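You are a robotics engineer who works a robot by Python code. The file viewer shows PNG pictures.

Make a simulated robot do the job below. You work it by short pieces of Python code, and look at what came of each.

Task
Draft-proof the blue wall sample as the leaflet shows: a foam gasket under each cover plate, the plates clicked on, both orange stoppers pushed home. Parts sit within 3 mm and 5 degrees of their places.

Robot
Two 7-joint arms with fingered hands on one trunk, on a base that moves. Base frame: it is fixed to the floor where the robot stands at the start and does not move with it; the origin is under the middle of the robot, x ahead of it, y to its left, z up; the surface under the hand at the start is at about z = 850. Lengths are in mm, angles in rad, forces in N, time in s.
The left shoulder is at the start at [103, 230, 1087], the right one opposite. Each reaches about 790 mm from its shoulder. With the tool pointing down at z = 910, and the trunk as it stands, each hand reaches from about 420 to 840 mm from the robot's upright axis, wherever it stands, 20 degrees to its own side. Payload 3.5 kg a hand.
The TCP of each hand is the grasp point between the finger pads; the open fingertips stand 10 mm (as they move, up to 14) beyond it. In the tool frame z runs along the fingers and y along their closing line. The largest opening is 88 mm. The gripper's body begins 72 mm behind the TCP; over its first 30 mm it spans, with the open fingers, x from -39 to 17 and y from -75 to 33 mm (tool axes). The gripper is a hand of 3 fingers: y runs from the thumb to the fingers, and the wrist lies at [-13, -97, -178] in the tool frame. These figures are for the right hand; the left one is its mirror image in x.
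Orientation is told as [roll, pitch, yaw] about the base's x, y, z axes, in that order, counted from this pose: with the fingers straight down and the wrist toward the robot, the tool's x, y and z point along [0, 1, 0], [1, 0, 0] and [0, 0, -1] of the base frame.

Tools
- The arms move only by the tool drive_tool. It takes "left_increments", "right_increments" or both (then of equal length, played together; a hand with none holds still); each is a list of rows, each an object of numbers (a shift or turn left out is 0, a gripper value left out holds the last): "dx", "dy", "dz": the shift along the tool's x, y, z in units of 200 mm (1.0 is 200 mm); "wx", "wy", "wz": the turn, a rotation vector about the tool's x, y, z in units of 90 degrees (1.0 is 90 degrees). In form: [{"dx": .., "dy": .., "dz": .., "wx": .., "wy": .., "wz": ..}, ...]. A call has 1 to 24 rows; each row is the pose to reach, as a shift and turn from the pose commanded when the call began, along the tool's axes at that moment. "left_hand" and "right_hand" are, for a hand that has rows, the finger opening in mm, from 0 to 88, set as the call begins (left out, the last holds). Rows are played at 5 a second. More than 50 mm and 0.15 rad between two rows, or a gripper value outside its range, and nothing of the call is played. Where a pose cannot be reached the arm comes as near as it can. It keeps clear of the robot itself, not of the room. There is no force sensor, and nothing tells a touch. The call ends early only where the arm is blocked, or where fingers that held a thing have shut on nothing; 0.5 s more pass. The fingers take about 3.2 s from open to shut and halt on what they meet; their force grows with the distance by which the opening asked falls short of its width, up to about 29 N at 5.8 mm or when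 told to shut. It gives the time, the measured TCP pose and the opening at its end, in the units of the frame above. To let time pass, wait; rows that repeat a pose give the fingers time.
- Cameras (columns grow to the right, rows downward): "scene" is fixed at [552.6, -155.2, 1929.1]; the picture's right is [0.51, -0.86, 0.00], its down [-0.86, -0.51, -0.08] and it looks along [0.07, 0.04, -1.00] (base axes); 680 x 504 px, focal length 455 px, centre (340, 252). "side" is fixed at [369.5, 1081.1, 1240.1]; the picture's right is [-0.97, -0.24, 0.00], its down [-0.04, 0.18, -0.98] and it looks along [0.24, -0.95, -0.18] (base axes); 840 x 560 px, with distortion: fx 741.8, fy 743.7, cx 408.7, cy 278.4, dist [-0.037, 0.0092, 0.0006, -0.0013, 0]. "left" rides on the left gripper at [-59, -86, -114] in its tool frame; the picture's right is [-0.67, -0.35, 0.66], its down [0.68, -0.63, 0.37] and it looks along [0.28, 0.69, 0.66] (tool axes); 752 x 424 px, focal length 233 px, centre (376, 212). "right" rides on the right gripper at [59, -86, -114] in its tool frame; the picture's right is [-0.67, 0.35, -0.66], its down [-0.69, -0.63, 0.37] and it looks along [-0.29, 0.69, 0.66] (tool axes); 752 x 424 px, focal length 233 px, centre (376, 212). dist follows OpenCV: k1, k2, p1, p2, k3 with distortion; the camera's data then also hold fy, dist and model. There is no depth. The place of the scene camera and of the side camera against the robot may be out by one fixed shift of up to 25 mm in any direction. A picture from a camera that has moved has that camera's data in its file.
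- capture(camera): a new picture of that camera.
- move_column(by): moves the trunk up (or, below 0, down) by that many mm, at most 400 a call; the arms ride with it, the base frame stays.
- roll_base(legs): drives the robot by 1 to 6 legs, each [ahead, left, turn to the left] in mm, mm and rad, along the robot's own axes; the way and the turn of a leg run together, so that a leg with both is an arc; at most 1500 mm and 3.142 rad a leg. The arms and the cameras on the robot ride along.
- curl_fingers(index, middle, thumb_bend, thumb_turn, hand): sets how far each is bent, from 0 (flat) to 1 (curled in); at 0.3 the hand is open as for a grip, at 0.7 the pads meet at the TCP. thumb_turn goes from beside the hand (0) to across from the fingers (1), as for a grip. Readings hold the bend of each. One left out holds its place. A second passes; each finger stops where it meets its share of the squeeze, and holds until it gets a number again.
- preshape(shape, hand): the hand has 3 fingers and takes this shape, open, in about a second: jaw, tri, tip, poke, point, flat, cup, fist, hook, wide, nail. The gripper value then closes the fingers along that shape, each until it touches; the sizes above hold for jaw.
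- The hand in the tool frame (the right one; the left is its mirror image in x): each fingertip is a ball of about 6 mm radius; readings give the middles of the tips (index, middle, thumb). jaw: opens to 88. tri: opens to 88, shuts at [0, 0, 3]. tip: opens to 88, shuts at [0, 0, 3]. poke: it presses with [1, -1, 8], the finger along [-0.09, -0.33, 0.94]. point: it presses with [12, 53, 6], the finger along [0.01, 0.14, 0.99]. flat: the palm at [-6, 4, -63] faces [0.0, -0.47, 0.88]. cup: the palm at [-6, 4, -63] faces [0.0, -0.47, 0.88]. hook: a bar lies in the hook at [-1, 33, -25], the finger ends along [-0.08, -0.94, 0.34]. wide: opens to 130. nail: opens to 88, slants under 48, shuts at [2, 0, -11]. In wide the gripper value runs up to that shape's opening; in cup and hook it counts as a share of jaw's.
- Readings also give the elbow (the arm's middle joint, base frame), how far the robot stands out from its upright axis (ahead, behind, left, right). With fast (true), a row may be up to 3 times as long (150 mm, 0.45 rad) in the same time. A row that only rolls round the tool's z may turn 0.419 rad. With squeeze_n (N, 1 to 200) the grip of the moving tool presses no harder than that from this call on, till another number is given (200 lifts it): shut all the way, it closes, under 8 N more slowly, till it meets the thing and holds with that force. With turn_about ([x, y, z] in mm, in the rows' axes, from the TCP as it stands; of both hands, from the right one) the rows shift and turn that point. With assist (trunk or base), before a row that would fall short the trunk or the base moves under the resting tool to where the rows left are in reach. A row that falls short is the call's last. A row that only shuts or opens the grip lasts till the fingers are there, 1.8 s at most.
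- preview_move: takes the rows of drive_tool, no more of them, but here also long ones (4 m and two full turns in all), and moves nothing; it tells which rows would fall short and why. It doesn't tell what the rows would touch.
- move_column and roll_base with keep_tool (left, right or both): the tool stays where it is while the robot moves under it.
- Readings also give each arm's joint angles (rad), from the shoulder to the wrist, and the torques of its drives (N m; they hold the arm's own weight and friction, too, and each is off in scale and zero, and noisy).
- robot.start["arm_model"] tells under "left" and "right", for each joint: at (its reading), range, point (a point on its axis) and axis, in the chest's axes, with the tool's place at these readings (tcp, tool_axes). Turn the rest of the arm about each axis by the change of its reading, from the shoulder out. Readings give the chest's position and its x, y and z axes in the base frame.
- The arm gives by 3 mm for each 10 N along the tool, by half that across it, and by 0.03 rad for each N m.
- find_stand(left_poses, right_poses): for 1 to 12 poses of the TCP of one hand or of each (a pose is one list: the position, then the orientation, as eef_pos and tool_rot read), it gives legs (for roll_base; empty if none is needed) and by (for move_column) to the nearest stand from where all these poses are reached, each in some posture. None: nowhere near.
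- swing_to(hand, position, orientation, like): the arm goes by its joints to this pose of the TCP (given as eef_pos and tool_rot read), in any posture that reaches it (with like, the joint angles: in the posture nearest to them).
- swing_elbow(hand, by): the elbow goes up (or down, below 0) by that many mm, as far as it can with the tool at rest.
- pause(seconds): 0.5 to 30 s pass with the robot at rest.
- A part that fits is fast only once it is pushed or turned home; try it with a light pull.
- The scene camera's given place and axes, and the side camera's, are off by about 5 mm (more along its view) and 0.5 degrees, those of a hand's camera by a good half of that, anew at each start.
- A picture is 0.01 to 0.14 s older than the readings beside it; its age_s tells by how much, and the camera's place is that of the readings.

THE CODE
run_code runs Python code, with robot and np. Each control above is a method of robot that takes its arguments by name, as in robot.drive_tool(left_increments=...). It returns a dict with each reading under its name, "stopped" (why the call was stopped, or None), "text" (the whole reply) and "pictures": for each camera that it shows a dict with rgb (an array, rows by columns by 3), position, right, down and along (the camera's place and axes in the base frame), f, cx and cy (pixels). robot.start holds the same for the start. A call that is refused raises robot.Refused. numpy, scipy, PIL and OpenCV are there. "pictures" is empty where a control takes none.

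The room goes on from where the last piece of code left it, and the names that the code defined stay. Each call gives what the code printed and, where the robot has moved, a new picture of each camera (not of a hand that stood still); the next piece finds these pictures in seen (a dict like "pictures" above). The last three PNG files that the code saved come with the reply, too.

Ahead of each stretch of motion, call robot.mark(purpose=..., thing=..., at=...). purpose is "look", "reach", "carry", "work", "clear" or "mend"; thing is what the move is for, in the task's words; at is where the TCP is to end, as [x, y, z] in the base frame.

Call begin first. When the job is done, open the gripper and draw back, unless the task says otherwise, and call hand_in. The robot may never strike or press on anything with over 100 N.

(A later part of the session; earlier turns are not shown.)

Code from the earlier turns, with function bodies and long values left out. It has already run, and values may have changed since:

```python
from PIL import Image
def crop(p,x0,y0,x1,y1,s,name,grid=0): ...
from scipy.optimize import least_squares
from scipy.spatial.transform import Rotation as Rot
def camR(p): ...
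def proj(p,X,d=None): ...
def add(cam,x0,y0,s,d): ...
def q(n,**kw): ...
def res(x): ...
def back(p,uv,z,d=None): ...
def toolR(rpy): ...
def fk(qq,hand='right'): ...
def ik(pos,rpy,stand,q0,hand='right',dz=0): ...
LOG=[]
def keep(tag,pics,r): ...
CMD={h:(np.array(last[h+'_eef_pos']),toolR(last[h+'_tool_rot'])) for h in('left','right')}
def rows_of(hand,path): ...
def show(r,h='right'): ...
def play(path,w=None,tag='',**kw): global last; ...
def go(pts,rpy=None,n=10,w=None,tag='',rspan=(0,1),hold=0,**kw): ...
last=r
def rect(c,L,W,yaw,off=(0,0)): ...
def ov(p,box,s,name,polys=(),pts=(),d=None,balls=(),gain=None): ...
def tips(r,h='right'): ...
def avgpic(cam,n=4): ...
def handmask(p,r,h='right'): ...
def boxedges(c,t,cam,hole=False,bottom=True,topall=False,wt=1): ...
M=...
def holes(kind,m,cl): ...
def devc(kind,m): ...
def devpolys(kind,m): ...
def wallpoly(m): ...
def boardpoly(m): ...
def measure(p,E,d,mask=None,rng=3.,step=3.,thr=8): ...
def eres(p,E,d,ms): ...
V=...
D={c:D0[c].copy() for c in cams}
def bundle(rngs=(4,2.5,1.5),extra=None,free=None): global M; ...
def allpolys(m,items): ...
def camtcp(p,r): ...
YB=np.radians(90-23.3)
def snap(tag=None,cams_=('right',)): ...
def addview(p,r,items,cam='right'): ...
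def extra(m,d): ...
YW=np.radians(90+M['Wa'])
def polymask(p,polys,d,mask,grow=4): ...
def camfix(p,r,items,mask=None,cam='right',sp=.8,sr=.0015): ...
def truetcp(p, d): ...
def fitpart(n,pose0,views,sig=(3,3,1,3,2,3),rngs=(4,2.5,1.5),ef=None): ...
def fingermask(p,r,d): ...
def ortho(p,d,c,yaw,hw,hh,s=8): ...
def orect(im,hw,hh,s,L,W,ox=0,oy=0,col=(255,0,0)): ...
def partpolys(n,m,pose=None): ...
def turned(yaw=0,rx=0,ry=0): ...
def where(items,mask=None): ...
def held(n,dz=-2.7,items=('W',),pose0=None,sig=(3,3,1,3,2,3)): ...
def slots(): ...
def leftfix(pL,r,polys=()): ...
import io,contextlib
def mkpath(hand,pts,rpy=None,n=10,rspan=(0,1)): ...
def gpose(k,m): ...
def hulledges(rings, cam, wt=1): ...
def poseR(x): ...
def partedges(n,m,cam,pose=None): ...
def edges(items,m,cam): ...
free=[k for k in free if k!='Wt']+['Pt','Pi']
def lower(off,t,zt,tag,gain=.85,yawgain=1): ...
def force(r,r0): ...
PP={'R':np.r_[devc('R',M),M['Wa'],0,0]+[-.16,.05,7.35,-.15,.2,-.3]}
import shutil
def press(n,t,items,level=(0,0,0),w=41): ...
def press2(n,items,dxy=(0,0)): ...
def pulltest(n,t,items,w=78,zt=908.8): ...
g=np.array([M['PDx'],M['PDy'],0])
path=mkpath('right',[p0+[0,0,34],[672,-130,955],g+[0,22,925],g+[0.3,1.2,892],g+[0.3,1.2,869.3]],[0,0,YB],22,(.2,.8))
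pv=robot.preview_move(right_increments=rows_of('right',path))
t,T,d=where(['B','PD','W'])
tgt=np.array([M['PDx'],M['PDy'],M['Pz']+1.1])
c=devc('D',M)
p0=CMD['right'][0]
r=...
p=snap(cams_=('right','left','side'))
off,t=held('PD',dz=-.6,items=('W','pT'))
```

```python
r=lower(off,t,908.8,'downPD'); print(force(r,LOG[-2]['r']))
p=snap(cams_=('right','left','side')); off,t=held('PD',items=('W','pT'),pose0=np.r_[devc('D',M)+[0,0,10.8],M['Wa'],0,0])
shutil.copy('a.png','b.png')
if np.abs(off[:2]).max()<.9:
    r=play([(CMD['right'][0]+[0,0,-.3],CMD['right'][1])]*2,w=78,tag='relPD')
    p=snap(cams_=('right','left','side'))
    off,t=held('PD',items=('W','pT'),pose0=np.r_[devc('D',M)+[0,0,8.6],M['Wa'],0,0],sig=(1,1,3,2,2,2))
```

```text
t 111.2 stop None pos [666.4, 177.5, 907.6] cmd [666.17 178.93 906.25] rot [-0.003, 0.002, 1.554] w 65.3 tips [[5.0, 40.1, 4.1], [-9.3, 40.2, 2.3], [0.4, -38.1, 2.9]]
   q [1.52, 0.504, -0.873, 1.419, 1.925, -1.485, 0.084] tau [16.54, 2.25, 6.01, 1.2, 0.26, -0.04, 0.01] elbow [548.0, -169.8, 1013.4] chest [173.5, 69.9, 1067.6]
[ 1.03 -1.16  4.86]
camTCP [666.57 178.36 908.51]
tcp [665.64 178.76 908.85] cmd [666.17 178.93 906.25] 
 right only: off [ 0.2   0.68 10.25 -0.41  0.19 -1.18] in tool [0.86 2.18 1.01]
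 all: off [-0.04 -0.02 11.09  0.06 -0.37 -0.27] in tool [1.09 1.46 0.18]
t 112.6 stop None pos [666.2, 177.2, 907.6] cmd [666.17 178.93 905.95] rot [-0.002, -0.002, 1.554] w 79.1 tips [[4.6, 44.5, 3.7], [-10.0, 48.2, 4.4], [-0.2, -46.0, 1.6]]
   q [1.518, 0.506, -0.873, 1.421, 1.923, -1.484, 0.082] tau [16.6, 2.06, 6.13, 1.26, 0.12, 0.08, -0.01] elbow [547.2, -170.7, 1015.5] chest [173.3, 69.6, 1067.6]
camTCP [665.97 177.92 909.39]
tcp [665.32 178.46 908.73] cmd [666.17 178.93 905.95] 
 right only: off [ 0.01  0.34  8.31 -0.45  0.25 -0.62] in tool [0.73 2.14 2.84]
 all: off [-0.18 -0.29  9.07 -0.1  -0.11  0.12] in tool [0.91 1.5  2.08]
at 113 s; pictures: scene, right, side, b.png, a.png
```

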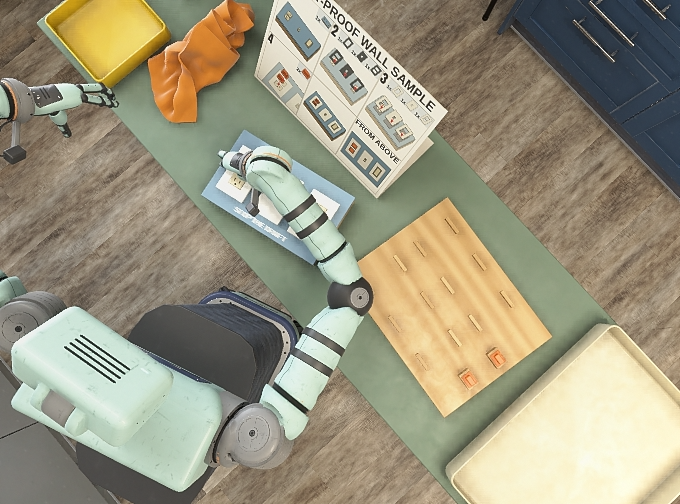

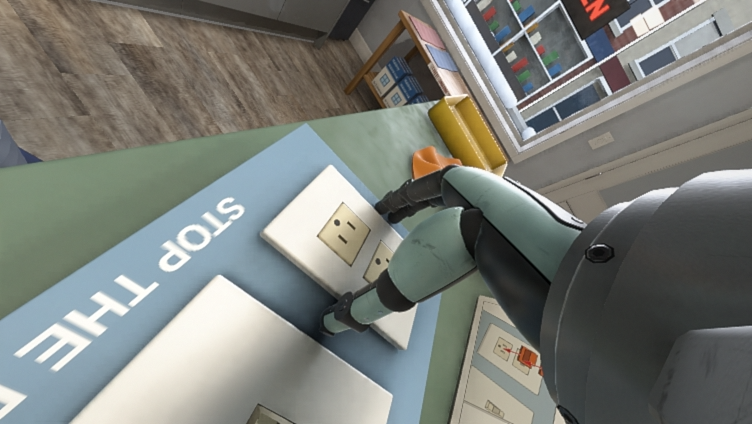

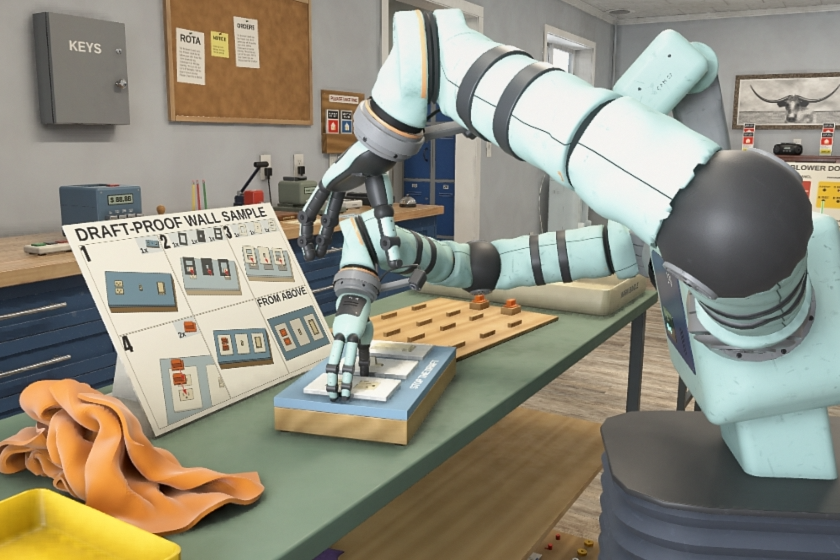

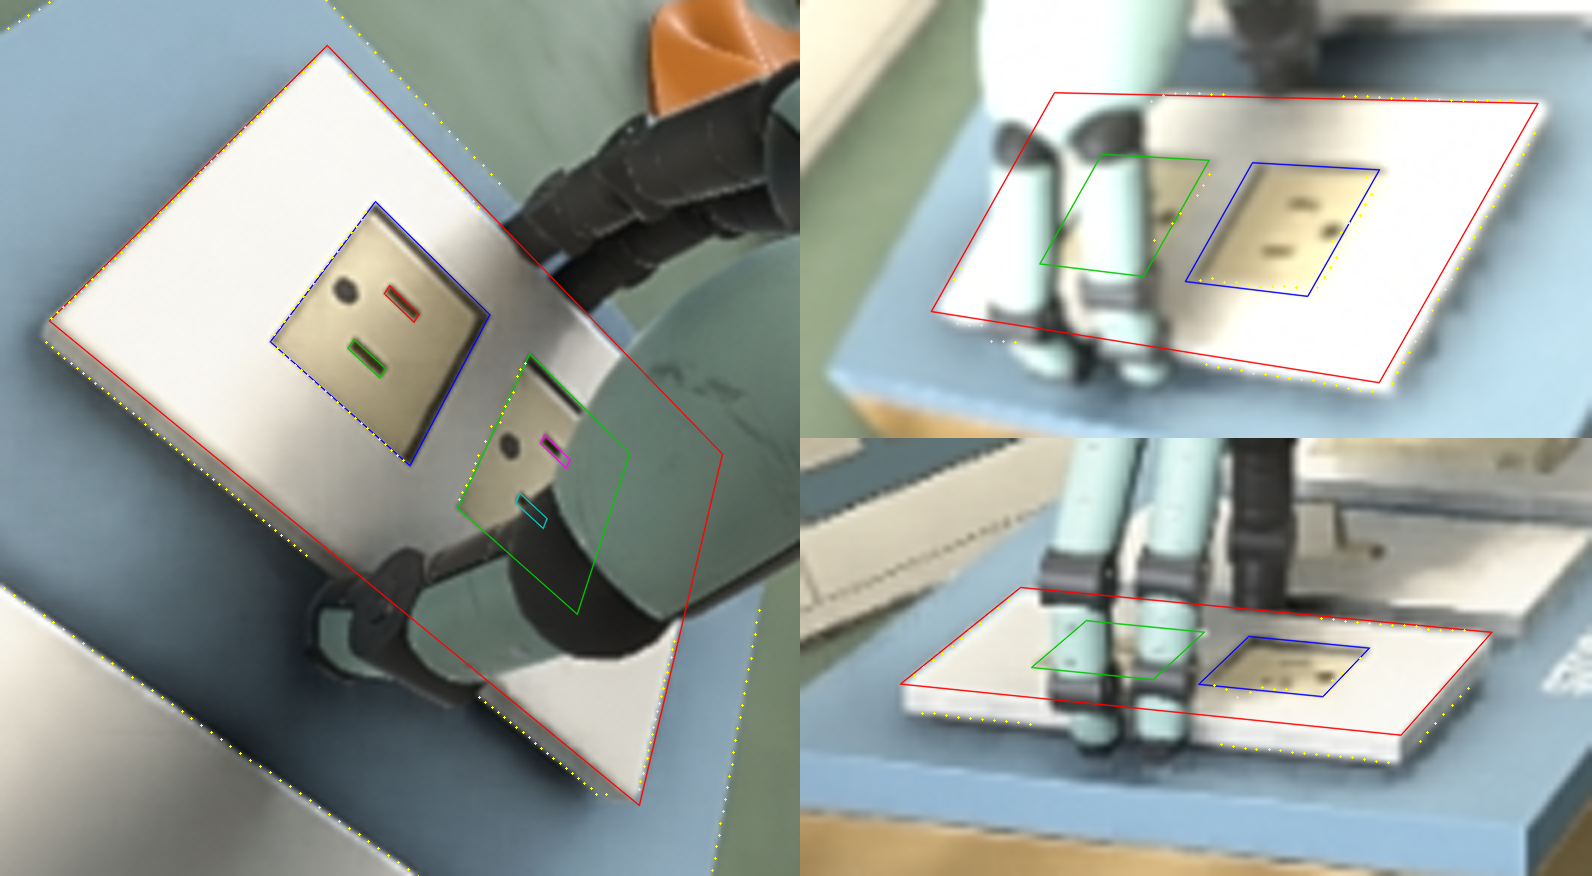

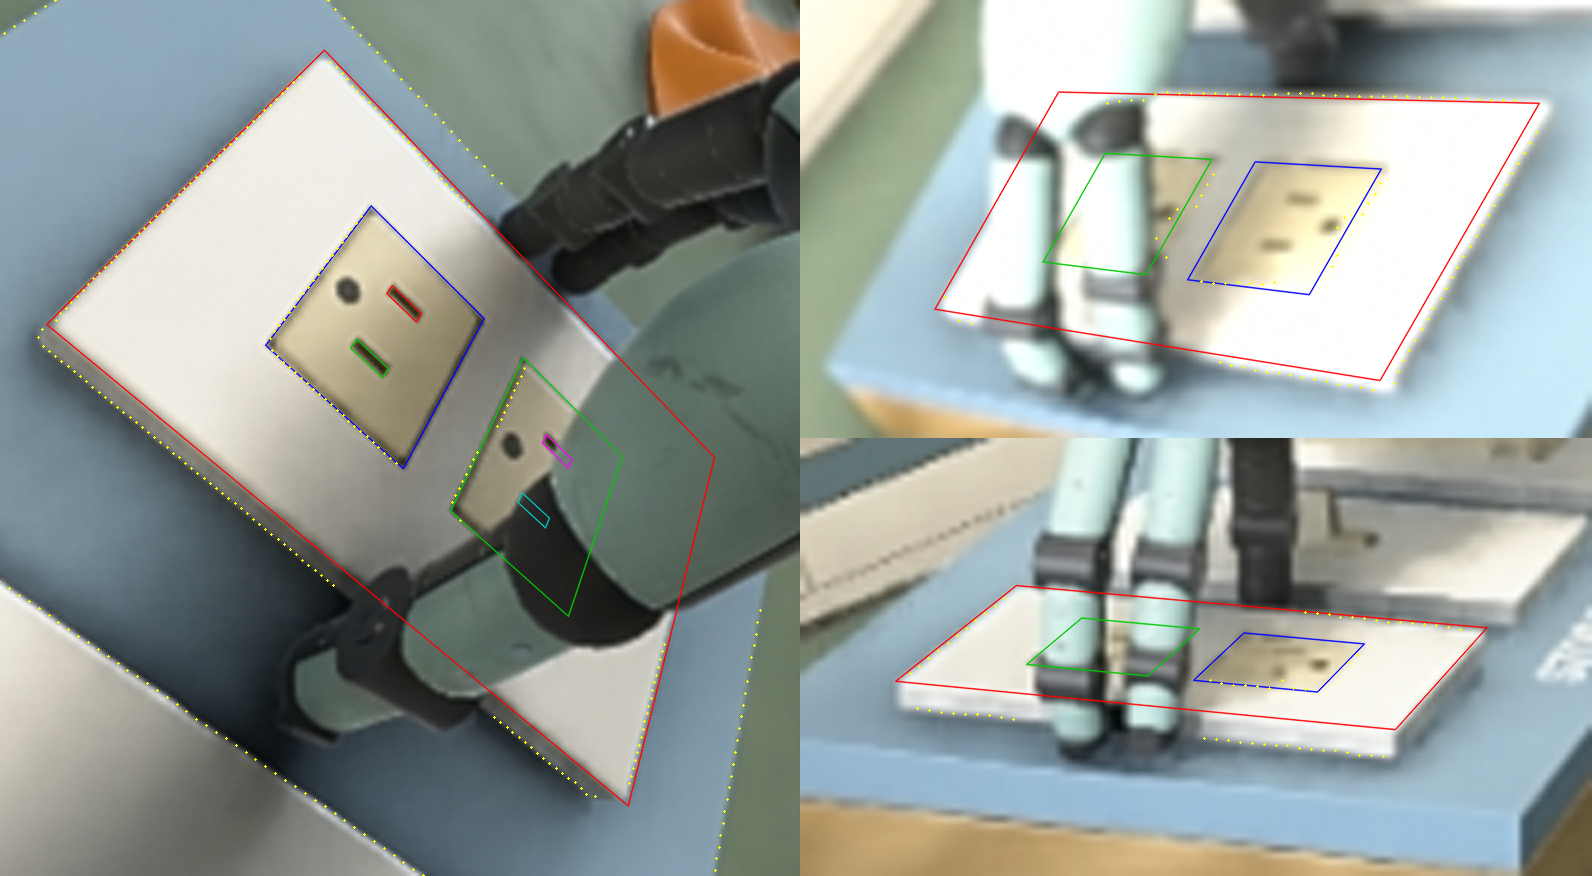

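```python
c=devc('D',M); robot.mark(purpose='work',thing='cover plate for the outlet',at=[float(c[0]),float(c[1]),915])
p0=CMD['right'][0]; sh=np.r_[c[:2]-t[:2]+[-.6,-.3],0]; Rl=CMD['right'][1]; Rp=turned(0,3,0); top=p0+sh+[0,0,13.5]
play([(p0+[0,0,7],Rl),(top,Rp)],tag='upPD')
rf=play([CMD['right']],w=42,squeeze_n=200,tag='narrowPD')
tp=tips(rf)-c; print(tp); dy=-((tp[0,1]+tp[1,1])/2+tp[2,1])/2
off,t=press2('PD',('W','pT'),(0,float(np.clip(dy-.5,-2,2))))
shutil.copy('a.png','b.png')
def pulltest(n,t,items,w=78,zt=908.8):
    c=devc(n[1],M); p0=CMD['right'][0]; Rc=CMD['right'][1]; sh=np.r_[c[:2]-t[:2]+[-.6,-.3],0]
    rf=play([(p0+sh,Rc)]*7+[(p0+sh+[0,0,(zt-t[2])*f_],Rc) for f_ in(.4,.8,1)],w=w,tag='straddle'+n)
    r0=play([CMD['right']],w=0,squeeze_n=10,tag='pinch'+n)
    p1=CMD['right'][0]; r=play([(p1+[0,0,1.1],Rc),(p1+[0,0,2.2],Rc)],tag='pull'+n); print('F',force(r,r0))
    snap(cams_=('right','left','side'))
    return held(n,items=items,pose0=np.r_[c+[0,0,8],M['Wa'],0,0],sig=(1,1,3,2,2,2))
if off[2]<8.0: off,t=pulltest('PD',t,('W','pT'))
```

```text
t 113.6 stop None pos [665.8, 179.2, 920.5] cmd [664.87 180.44 919.45] rot [0.003, -0.049, 1.554] w 77.5 tips [[4.6, 44.5, 3.7], [-9.1, 45.6, 5.1], [-0.2, -46.0, 1.6]]
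   q [1.513, 0.518, -0.843, 1.44, 1.937, -1.466, 0.075] tau [19.16, 2.78, 7.7, 1.39, 0.24, 0.15, 0.03] elbow [549.8, -174.3, 1013.5] chest [173.7, 70.1, 1067.5]
t 114.9 stop None pos [664.5, 179.1, 920.5] cmd [664.87 180.44 919.45] rot [0.002, -0.048, 1.554] w 40.4 tips [[4.7, 26.0, 2.5], [-8.9, 26.9, 3.0], [0.3, -26.0, 3.1]]
   q [1.515, 0.52, -0.843, 1.443, 1.937, -1.466, 0.079] tau [18.66, 2.42, 7.88, 1.22, 0.17, 0.19, -0.01] elbow [549.8, -174.3, 1013.5] chest [173.6, 70.0, 1067.5]
[[ -4.39  25.    21.69]
 [  9.22  25.7   21.2 ]
 [ -0.86 -26.98  18.58]]
t 116.5 stop None pos [663.0, 179.1, 915.7] cmd [664.87 180.75 902.15] rot [0.001, -0.033, 1.555] w 41.9 tips [[5.3, 26.6, 3.5], [-8.9, 26.9, 3.0], [-1.4, -26.3, 1.3]]
   q [1.51, 0.51, -0.853, 1.426, 1.929, -1.466, 0.072] tau [3.18, 0.99, -6.52, -1.02, -0.99, -1.15, -0.19] elbow [547.8, -172.4, 1013.4] chest [169.9, 70.5, 1068.2]
F [ -1.61 -11.51  35.71]
camTCP [663.5  179.68 914.94]
tcp [662.8  180.15 915.86] cmd [664.87 180.75 902.15] 
 right only: off [ 0.    0.84  6.96 -0.42  0.92 -0.95] in tool [-1.79  0.62 11.35]
 all: off [-0.23  0.01  8.01  0.25  0.23  0.27] in tool [-1.58 -0.18 10.27]
t 118.3 stop None pos [664.4, 179.9, 919.7] cmd [664.87 180.75 918.45] rot [0.001, 0.002, 1.553] w 42.7 tips [[5.3, 26.6, 3.5], [-8.9, 26.9, 3.0], [-0.6, -27.7, 1.4]]
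   q [1.546, 0.508, -0.873, 1.417, 1.95, -1.501, 0.101] tau [18.31, 2.86, 7.64, 1.23, 0.11, 0.22, 0.0] elbow [551.6, -166.9, 1021.9] chest [172.4, 71.3, 1066.0]
camTCP [663.9  180.01 920.47]
tcp [664.52 180.44 920.28] cmd [664.87 180.75 918.45] 
 right only: off [-0.    0.83  6.95 -0.32  0.76 -0.96] in tool [-0.09  0.72 15.75]
 all: off [-0.24  0.14  7.96  0.22  0.07  0.14] in tool [ 0.13  0.02 14.74]
t 121.2 stop None pos [664.8, 180.7, 907.6] cmd [664.38 180.28 906.97] rot [0.001, 0.002, 1.555] w 76.7 tips [[4.9, 45.5, 2.5], [-8.7, 45.3, 3.2], [0.1, -45.1, 2.0]]
   q [1.525, 0.499, -0.876, 1.414, 1.927, -1.485, 0.086] tau [17.54, 2.17, 7.44, 1.12, 0.0, 0.17, -0.07] elbow [548.5, -164.1, 1015.6] chest [172.3, 71.3, 1066.0]
t 122.7 stop None pos [664.8, 180.5, 907.3] cmd [664.38 180.28 906.97] rot [0.001, 0.0, 1.555] w 64.4 tips [[5.1, 36.9, 2.8], [-9.1, 38.0, 2.6], [-0.7, -40.1, 2.0]]
   q [1.524, 0.499, -0.876, 1.414, 1.925, -1.484, 0.084] tau [17.22, 1.95, 7.17, 1.08, -0.1, 0.09, -0.01] elbow [550.4, -166.7, 1014.6] chest [172.0, 71.2, 1066.0]
t 123.4 stop None pos [664.5, 180.5, 907.7] cmd [664.38 180.28 909.17] rot [0.002, 0.002, 1.553] w 63.7 tips [[5.1, 36.9, 2.8], [-9.1, 38.0, 2.6], [-0.7, -40.1, 2.0]]
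   q [1.525, 0.501, -0.878, 1.419, 1.927, -1.485, 0.091] tau [20.05, 2.55, 8.37, 1.58, 0.62, 0.24, 0.03] elbow [550.0, -168.4, 1013.8] chest [172.8, 71.4, 1065.9]
F [ 2.65  2.76 -5.73]
camTCP [664.29 181.21 908.51]
tcp [664.3  181.11 908.95] cmd [664.38 180.28 909.17] 
 right only: off [ 0.01  0.78  7.08 -0.29  0.39 -0.66] in tool [-0.35 -0.05  4.3 ]
 all: off [-0.23  0.16  7.88  0.14  0.02  0.13] in tool [-0.11 -0.67  3.5 ]
at 123 s; pictures: scene, right, side, b.png, a.png
```

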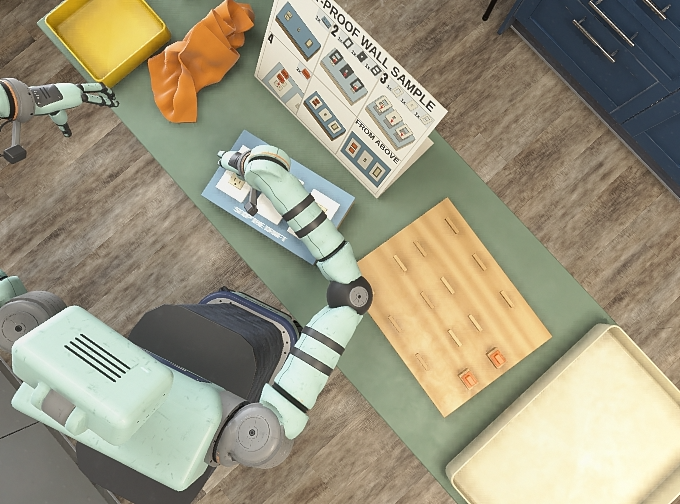

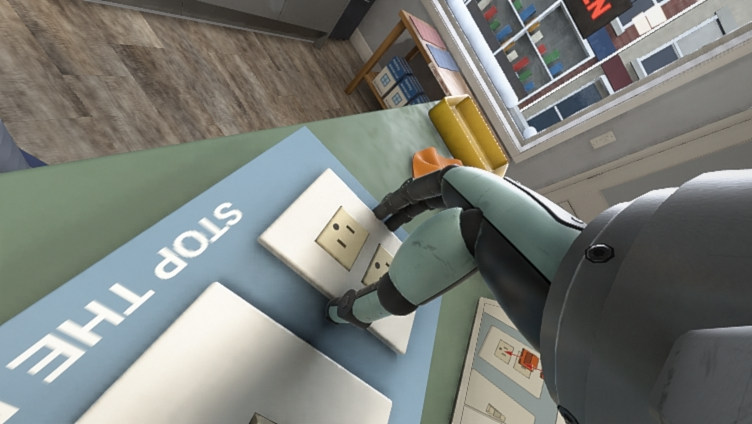

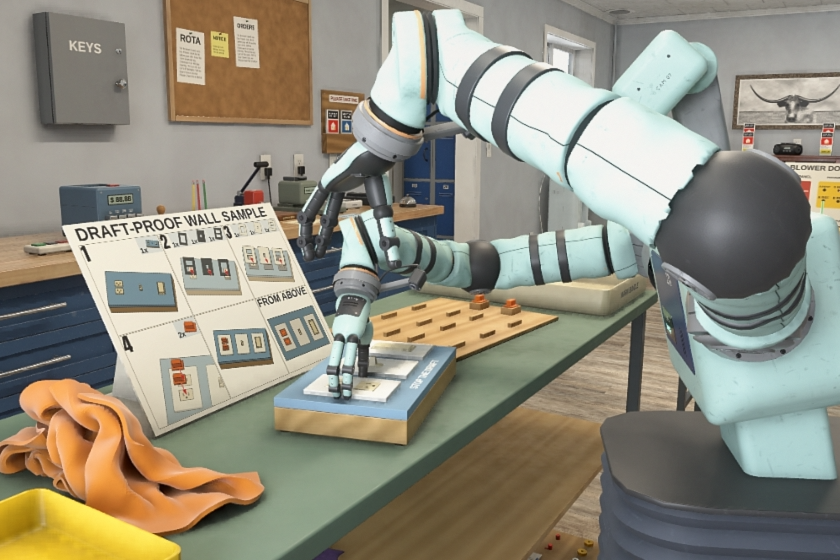

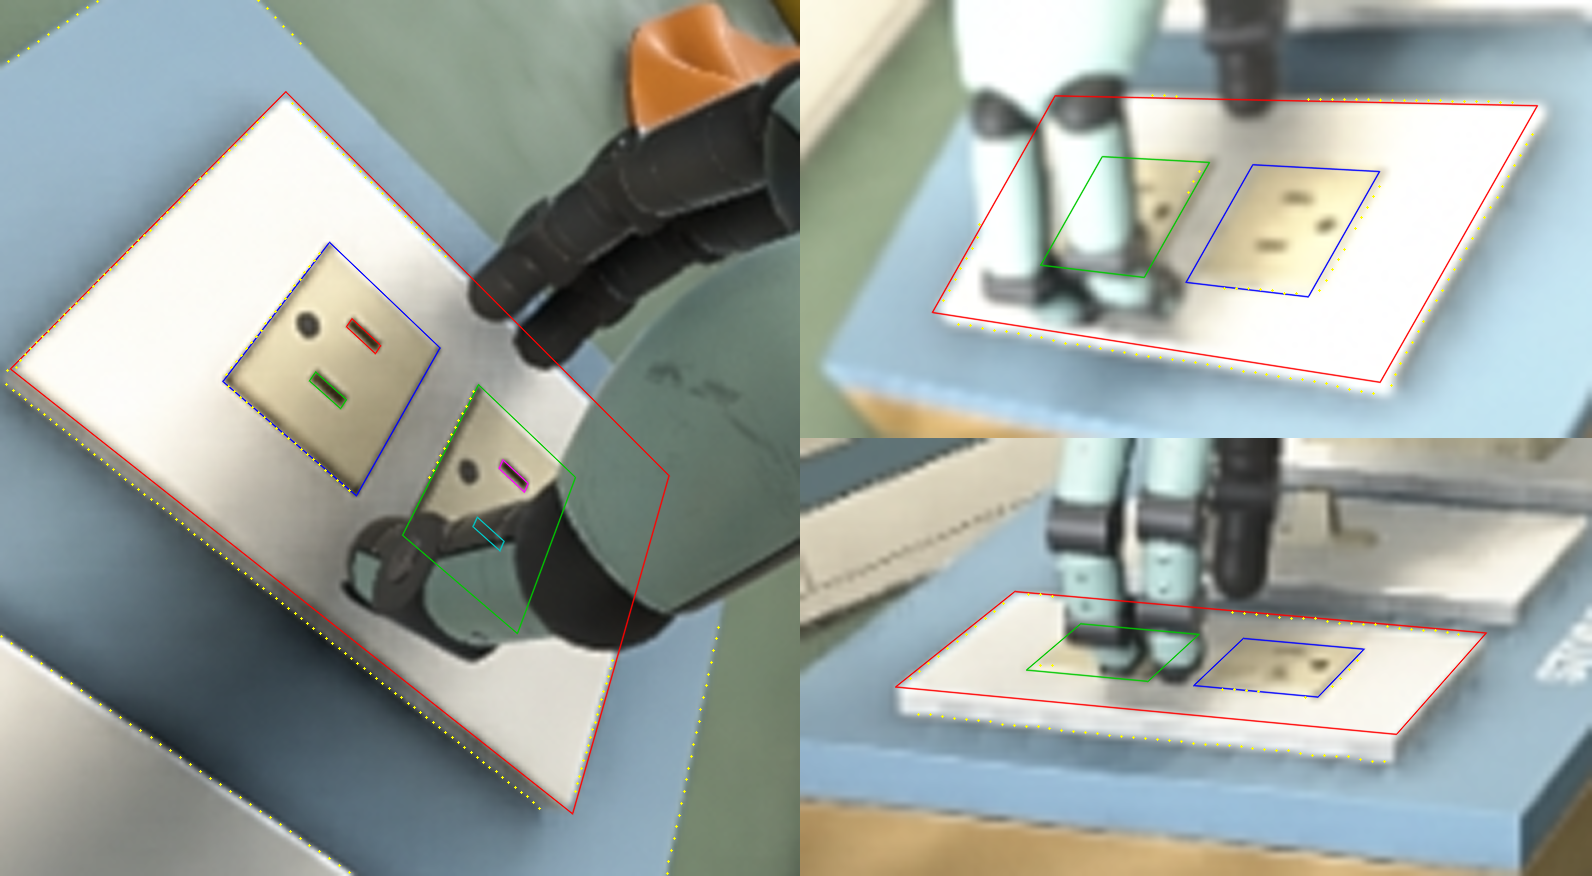

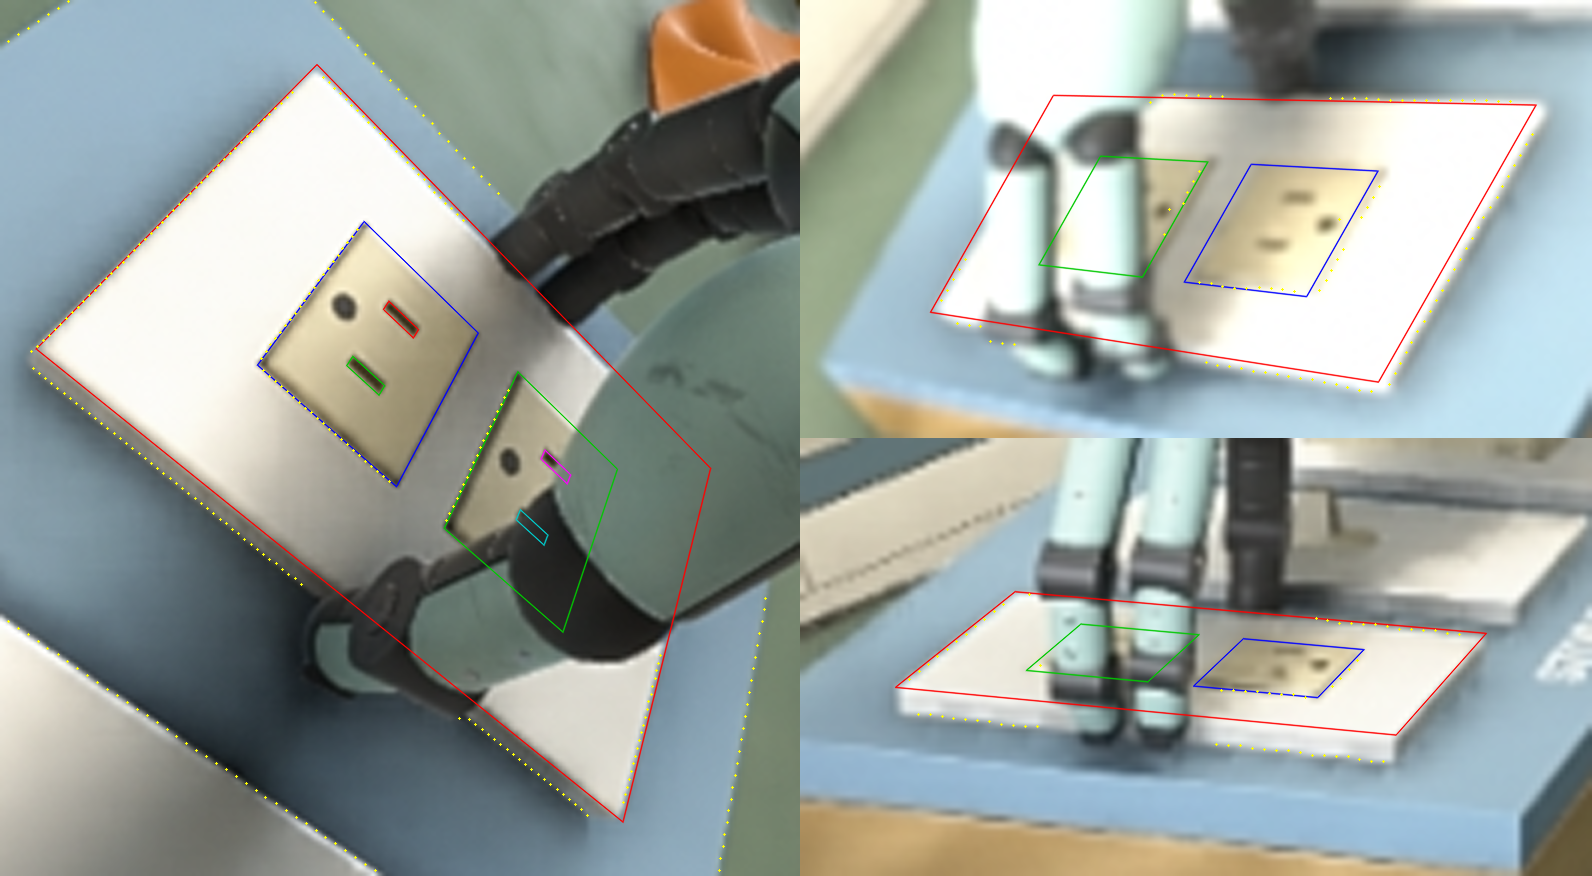

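```python
PP['D']=np.r_[devc('D',M),M['Wa'],0,0]+[0,.6,7.2,-.25,.4,-.6]
L_={l['tag']:l for l in LOG}
with contextlib.redirect_stdout(io.StringIO()): bundle((2,1.5),extra,free)
def vof(p): return [v for v in V if v['p'] is p][0]
vPD=vof(L_['atPD']['pics']['right']); vGT=vof(L_['overGT']['pics']['right'])
S=dict(x1=603.5,y1=-523.5,x2=530,y2=-492,a1=-23.3,a2=-23.3,z=875,cL=22,cW=28,ct=3,hL=10,hW=22,hh=14,bL=28,bW=36)
def sboxes(x,s):
    R=poseR(x); f=lambda z,L,W: rect([0,0,z],L,W,0)@R.T+x[:3]
    return dict(cap=f(0,s['cL'],s['cW']),capb=f(-s['ct'],s['cL'],s['cW']),ht=f(s['hh'],s['hL'],s['hW']),hb=f(0,s['hL'],s['hW']),blk=f(-s['ct'],s['bL'],s['bW']))
def spose(i,s): return np.array([s['x%d'%i],s['y%d'%i],s['z'],s['a%d'%i],0,0])
def spolys(s): return [sboxes(spose(i,s),s)[k] for i in(1,2) for k in('cap','ht','blk','hb','capb')]
def sshow():
    ov(vPD['p'],(0,260,260,424),5,'a.png',spolys(S)[:3],d=D['right']+vPD['e'])
    ims=[ov(vGT['p'],(240,354,340,424),7,None,spolys(S)[5:8],d=D['right']+vGT['e']),ov(V[4]['p'],(290,350,390,420),7,None,spolys(S),d=D['right']+V[4]['e'])]
    ims2=[ov(V[1]['p'],(465,286,535,335),10,None,spolys(S),d=D['side']),ov(V[0]['p'],(447,343,517,392),10,None,spolys(S),d=D['scene'])]
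    Image.fromarray(np.vstack([np.hstack(ims),np.hstack(ims2)])).save('b.png')
sshow()
ov(LOG[-1]['pics']['right'],(440,290,560,424),8,'c.png')
```

```text
at 123 s; pictures: a.png, b.png, c.png
```

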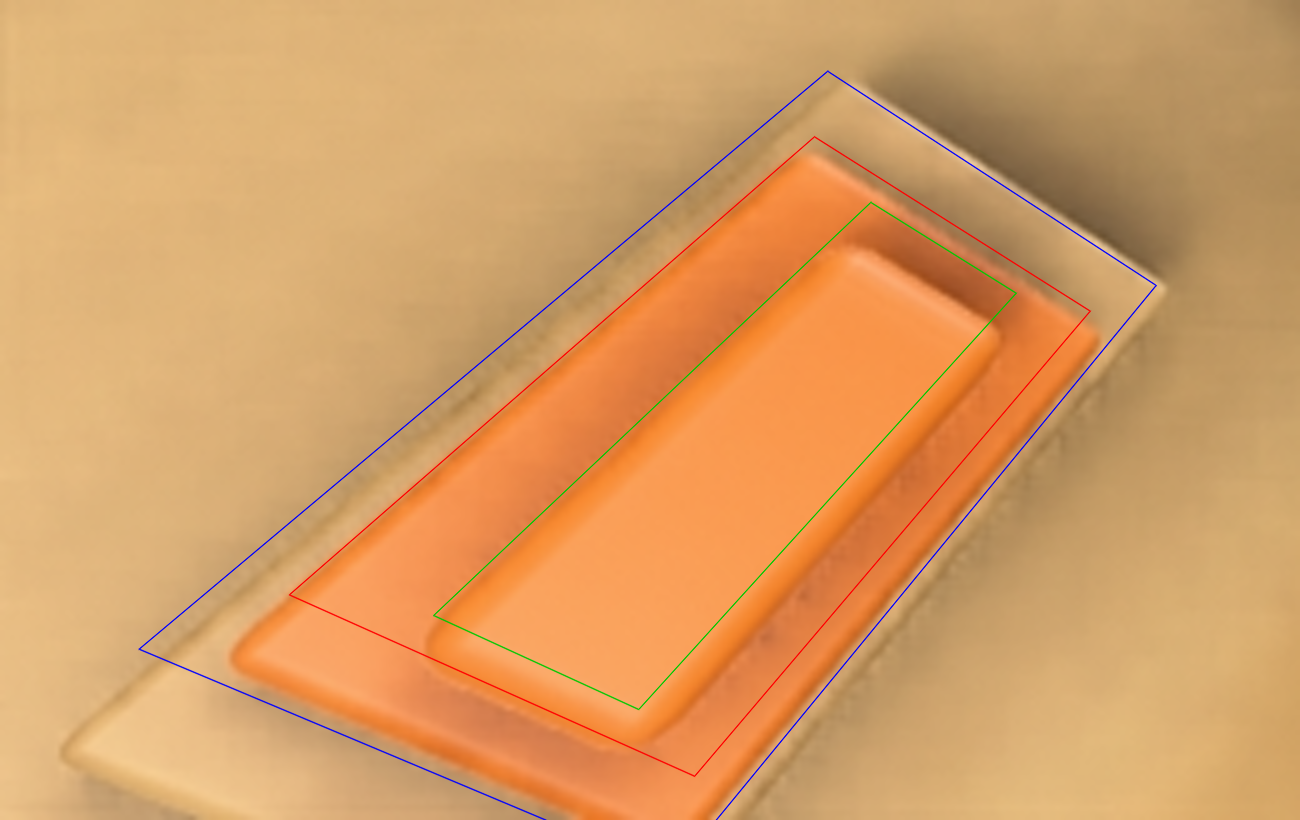

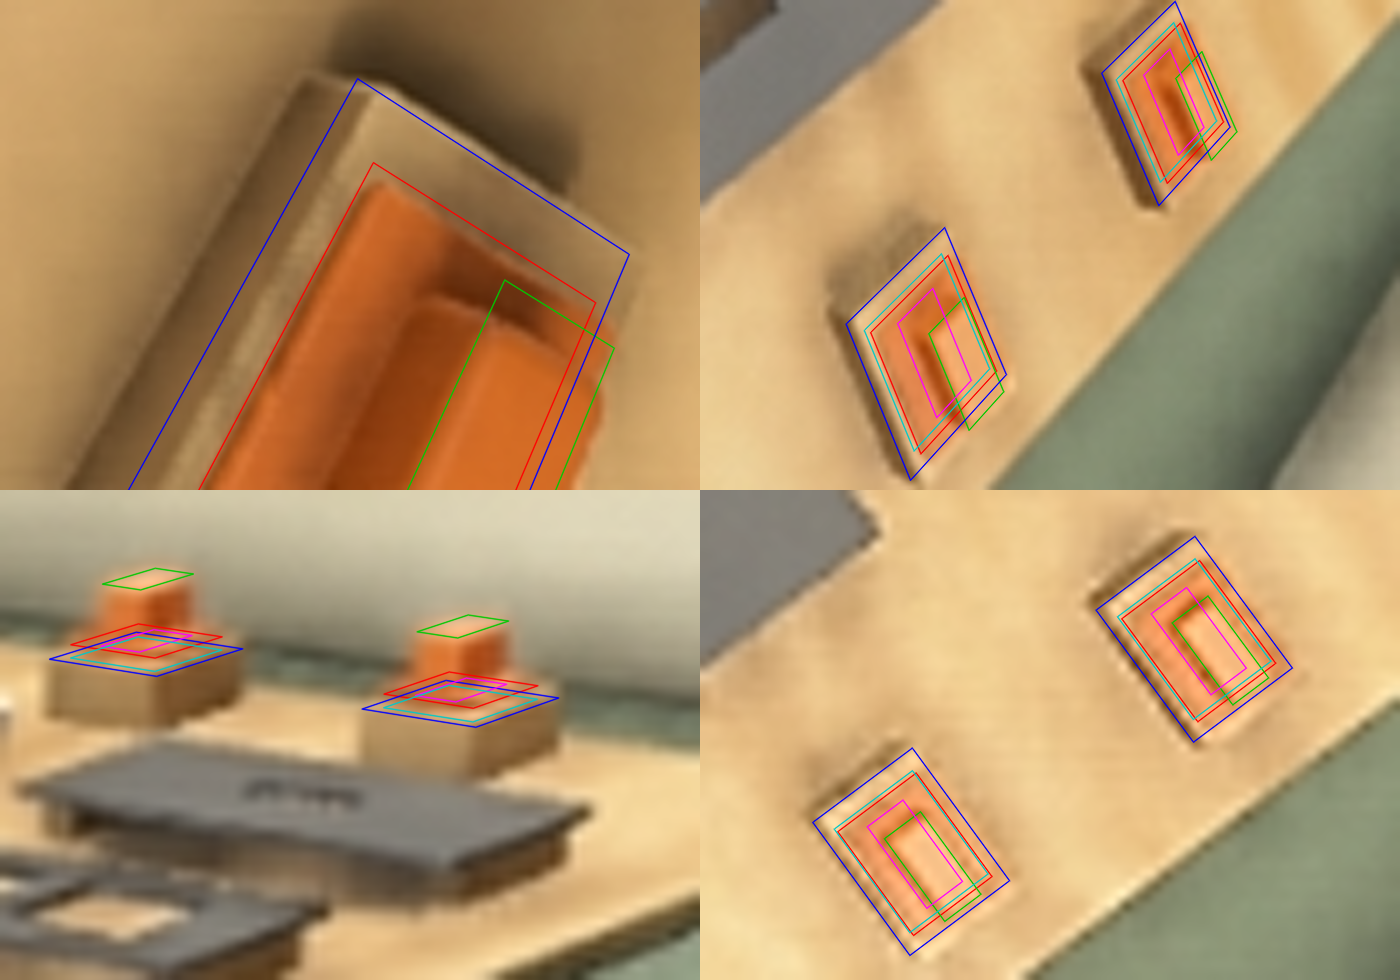

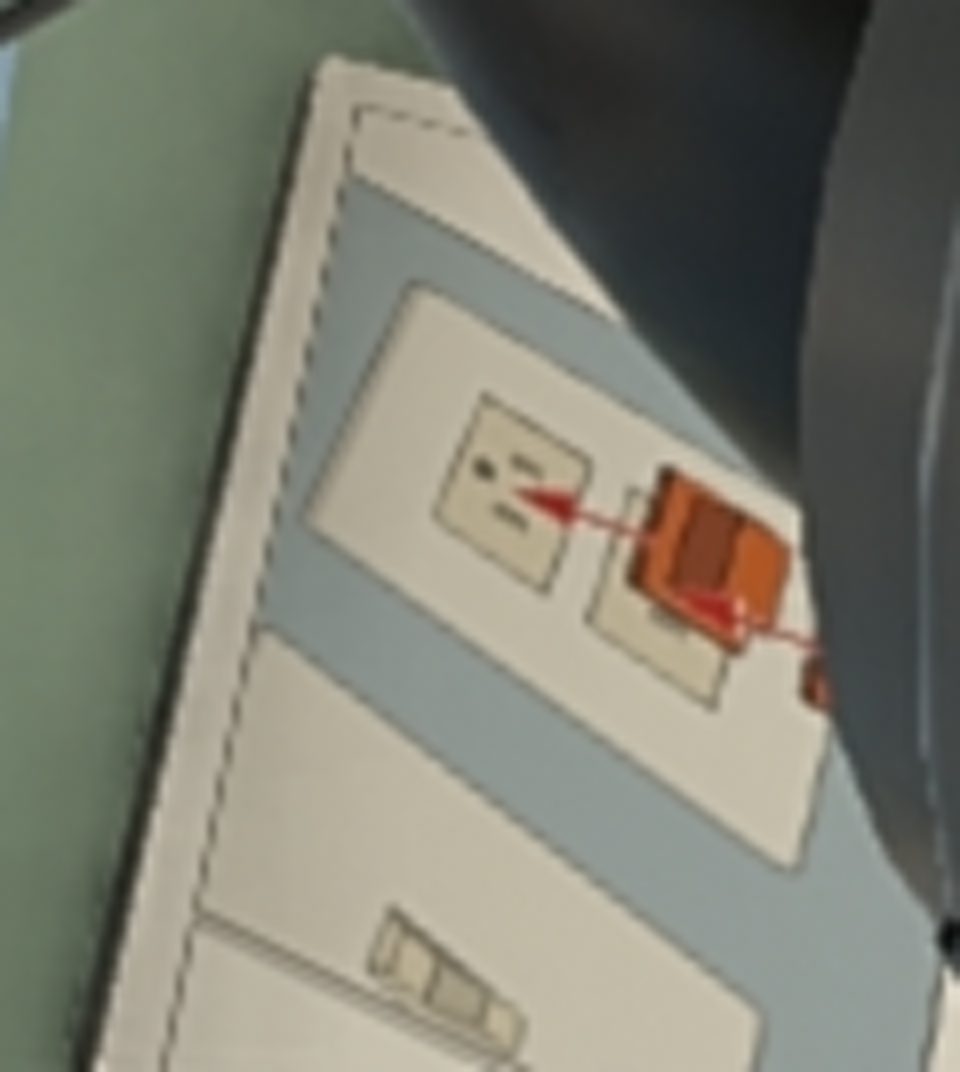

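```python
S.update(x1=603.6,y1=-525.3,x2=530.2,y2=-493.6,cL=24,cW=30,hL=12,hW=21.5,hh=12.5,bW=38,ch=1.2)
def srings(x,s):
    R=poseR(x); f=lambda z,L,W: rect([0,0,z],L,W,0)@R.T+x[:3]
    cap=[f(0,s['cL']-1,s['cW']-1),f(-.5,s['cL'],s['cW']),f(-s['ct'],s['cL'],s['cW'])]
    h=[f(s['hh'],s['hL']-2*s['ch'],s['hW']-2*s['ch']),f(s['hh']-s['ch'],s['hL'],s['hW']),f(0,s['hL'],s['hW'])]
    b=[f(-s['ct'],s['bL'],s['bW'])]
    return cap,h,b
def sedges(x,s,cam,block=False):
    cap,h,b=srings(x,s); E=hulledges(cap,cam)+hulledges(h,cam,.8)
    if block: E+=boxedges(b[0],14,cam,bottom=False,topall=True,wt=.6)
    return E
sv=[(vPD,(1,)),(vGT,(2,)),(V[4],(1,2)),(V[2],(1,2)),(V[0],(1,2)),(V[1],(1,2))]
keys=[k for k in S if k not in('ct','ch')]; S0=dict(S)
def SE(v,ids,s): return sum([sedges(spose(i,s),s,v['p']['position'],True) for i in ids],[])
for rng in(3,2,1.5):
    mss=[measure(v['p'],SE(v,ids,S),D[v['cam']]+v['e'],None,rng if j<2 else 1,step=2,thr=5) for j,(v,ids) in enumerate(sv)]
    def f(x):
        s=dict(S,**dict(zip(keys,x))); return np.concatenate([eres(v['p'],SE(v,ids,s),D[v['cam']]+v['e'],ms)*(.5 if j<2 else 1) for j,((v,ids),ms) in enumerate(zip(sv,mss))]+[np.array([(s[k]-S0[k])/2 for k in keys])])
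    S.update(zip(keys,least_squares(f,[S[k] for k in keys],loss='cauchy').x))
print({k:round(float(v),2) for k,v in S.items()}); sshow()
YS=np.radians(-23.3); p0=CMD['right'][0]; g=np.array([S['x1'],S['y1'],0])+toolR([0,0,YS])@[1.5,0,0]
path=mkpath('right',[p0+[0,0,38],[640,-150,965],g+[0,35,945],g+[0,1,912]],[0,0,YS],24,(.1,.93))
print(max(np.linalg.norm(Rot.from_matrix(a[1].T@b[1]).as_rotvec()) for a,b in zip(path,path[1:])),max(np.linalg.norm(a[0]-b[0]) for a,b in zip(path,path[1:])))
print(robot.preview_move(right_increments=rows_of('right',path))['text'])
```

```text
{'x1': 603.76, 'y1': -525.61, 'x2': 530.41, 'y2': -494.07, 'a1': -23.27, 'a2': -24.13, 'z': 876.5, 'cL': 24.01, 'cW': 29.98, 'ct': 3.0, 'hL': 11.29, 'hW': 21.93, 'hh': 12.62, 'bL': 27.24, 'bW': 39.99, 'ch': 1.2}
0.14564620816464657 39.1497531694311
every row is in reach
right fingertips at the last pose, as now bent (base frame): [[640.0, -534.0, 911.0], [636.0, -547.0, 911.0], [568.0, -508.0, 912.0]]
at 123 s; pictures: scene, side, a.png, b.png
```

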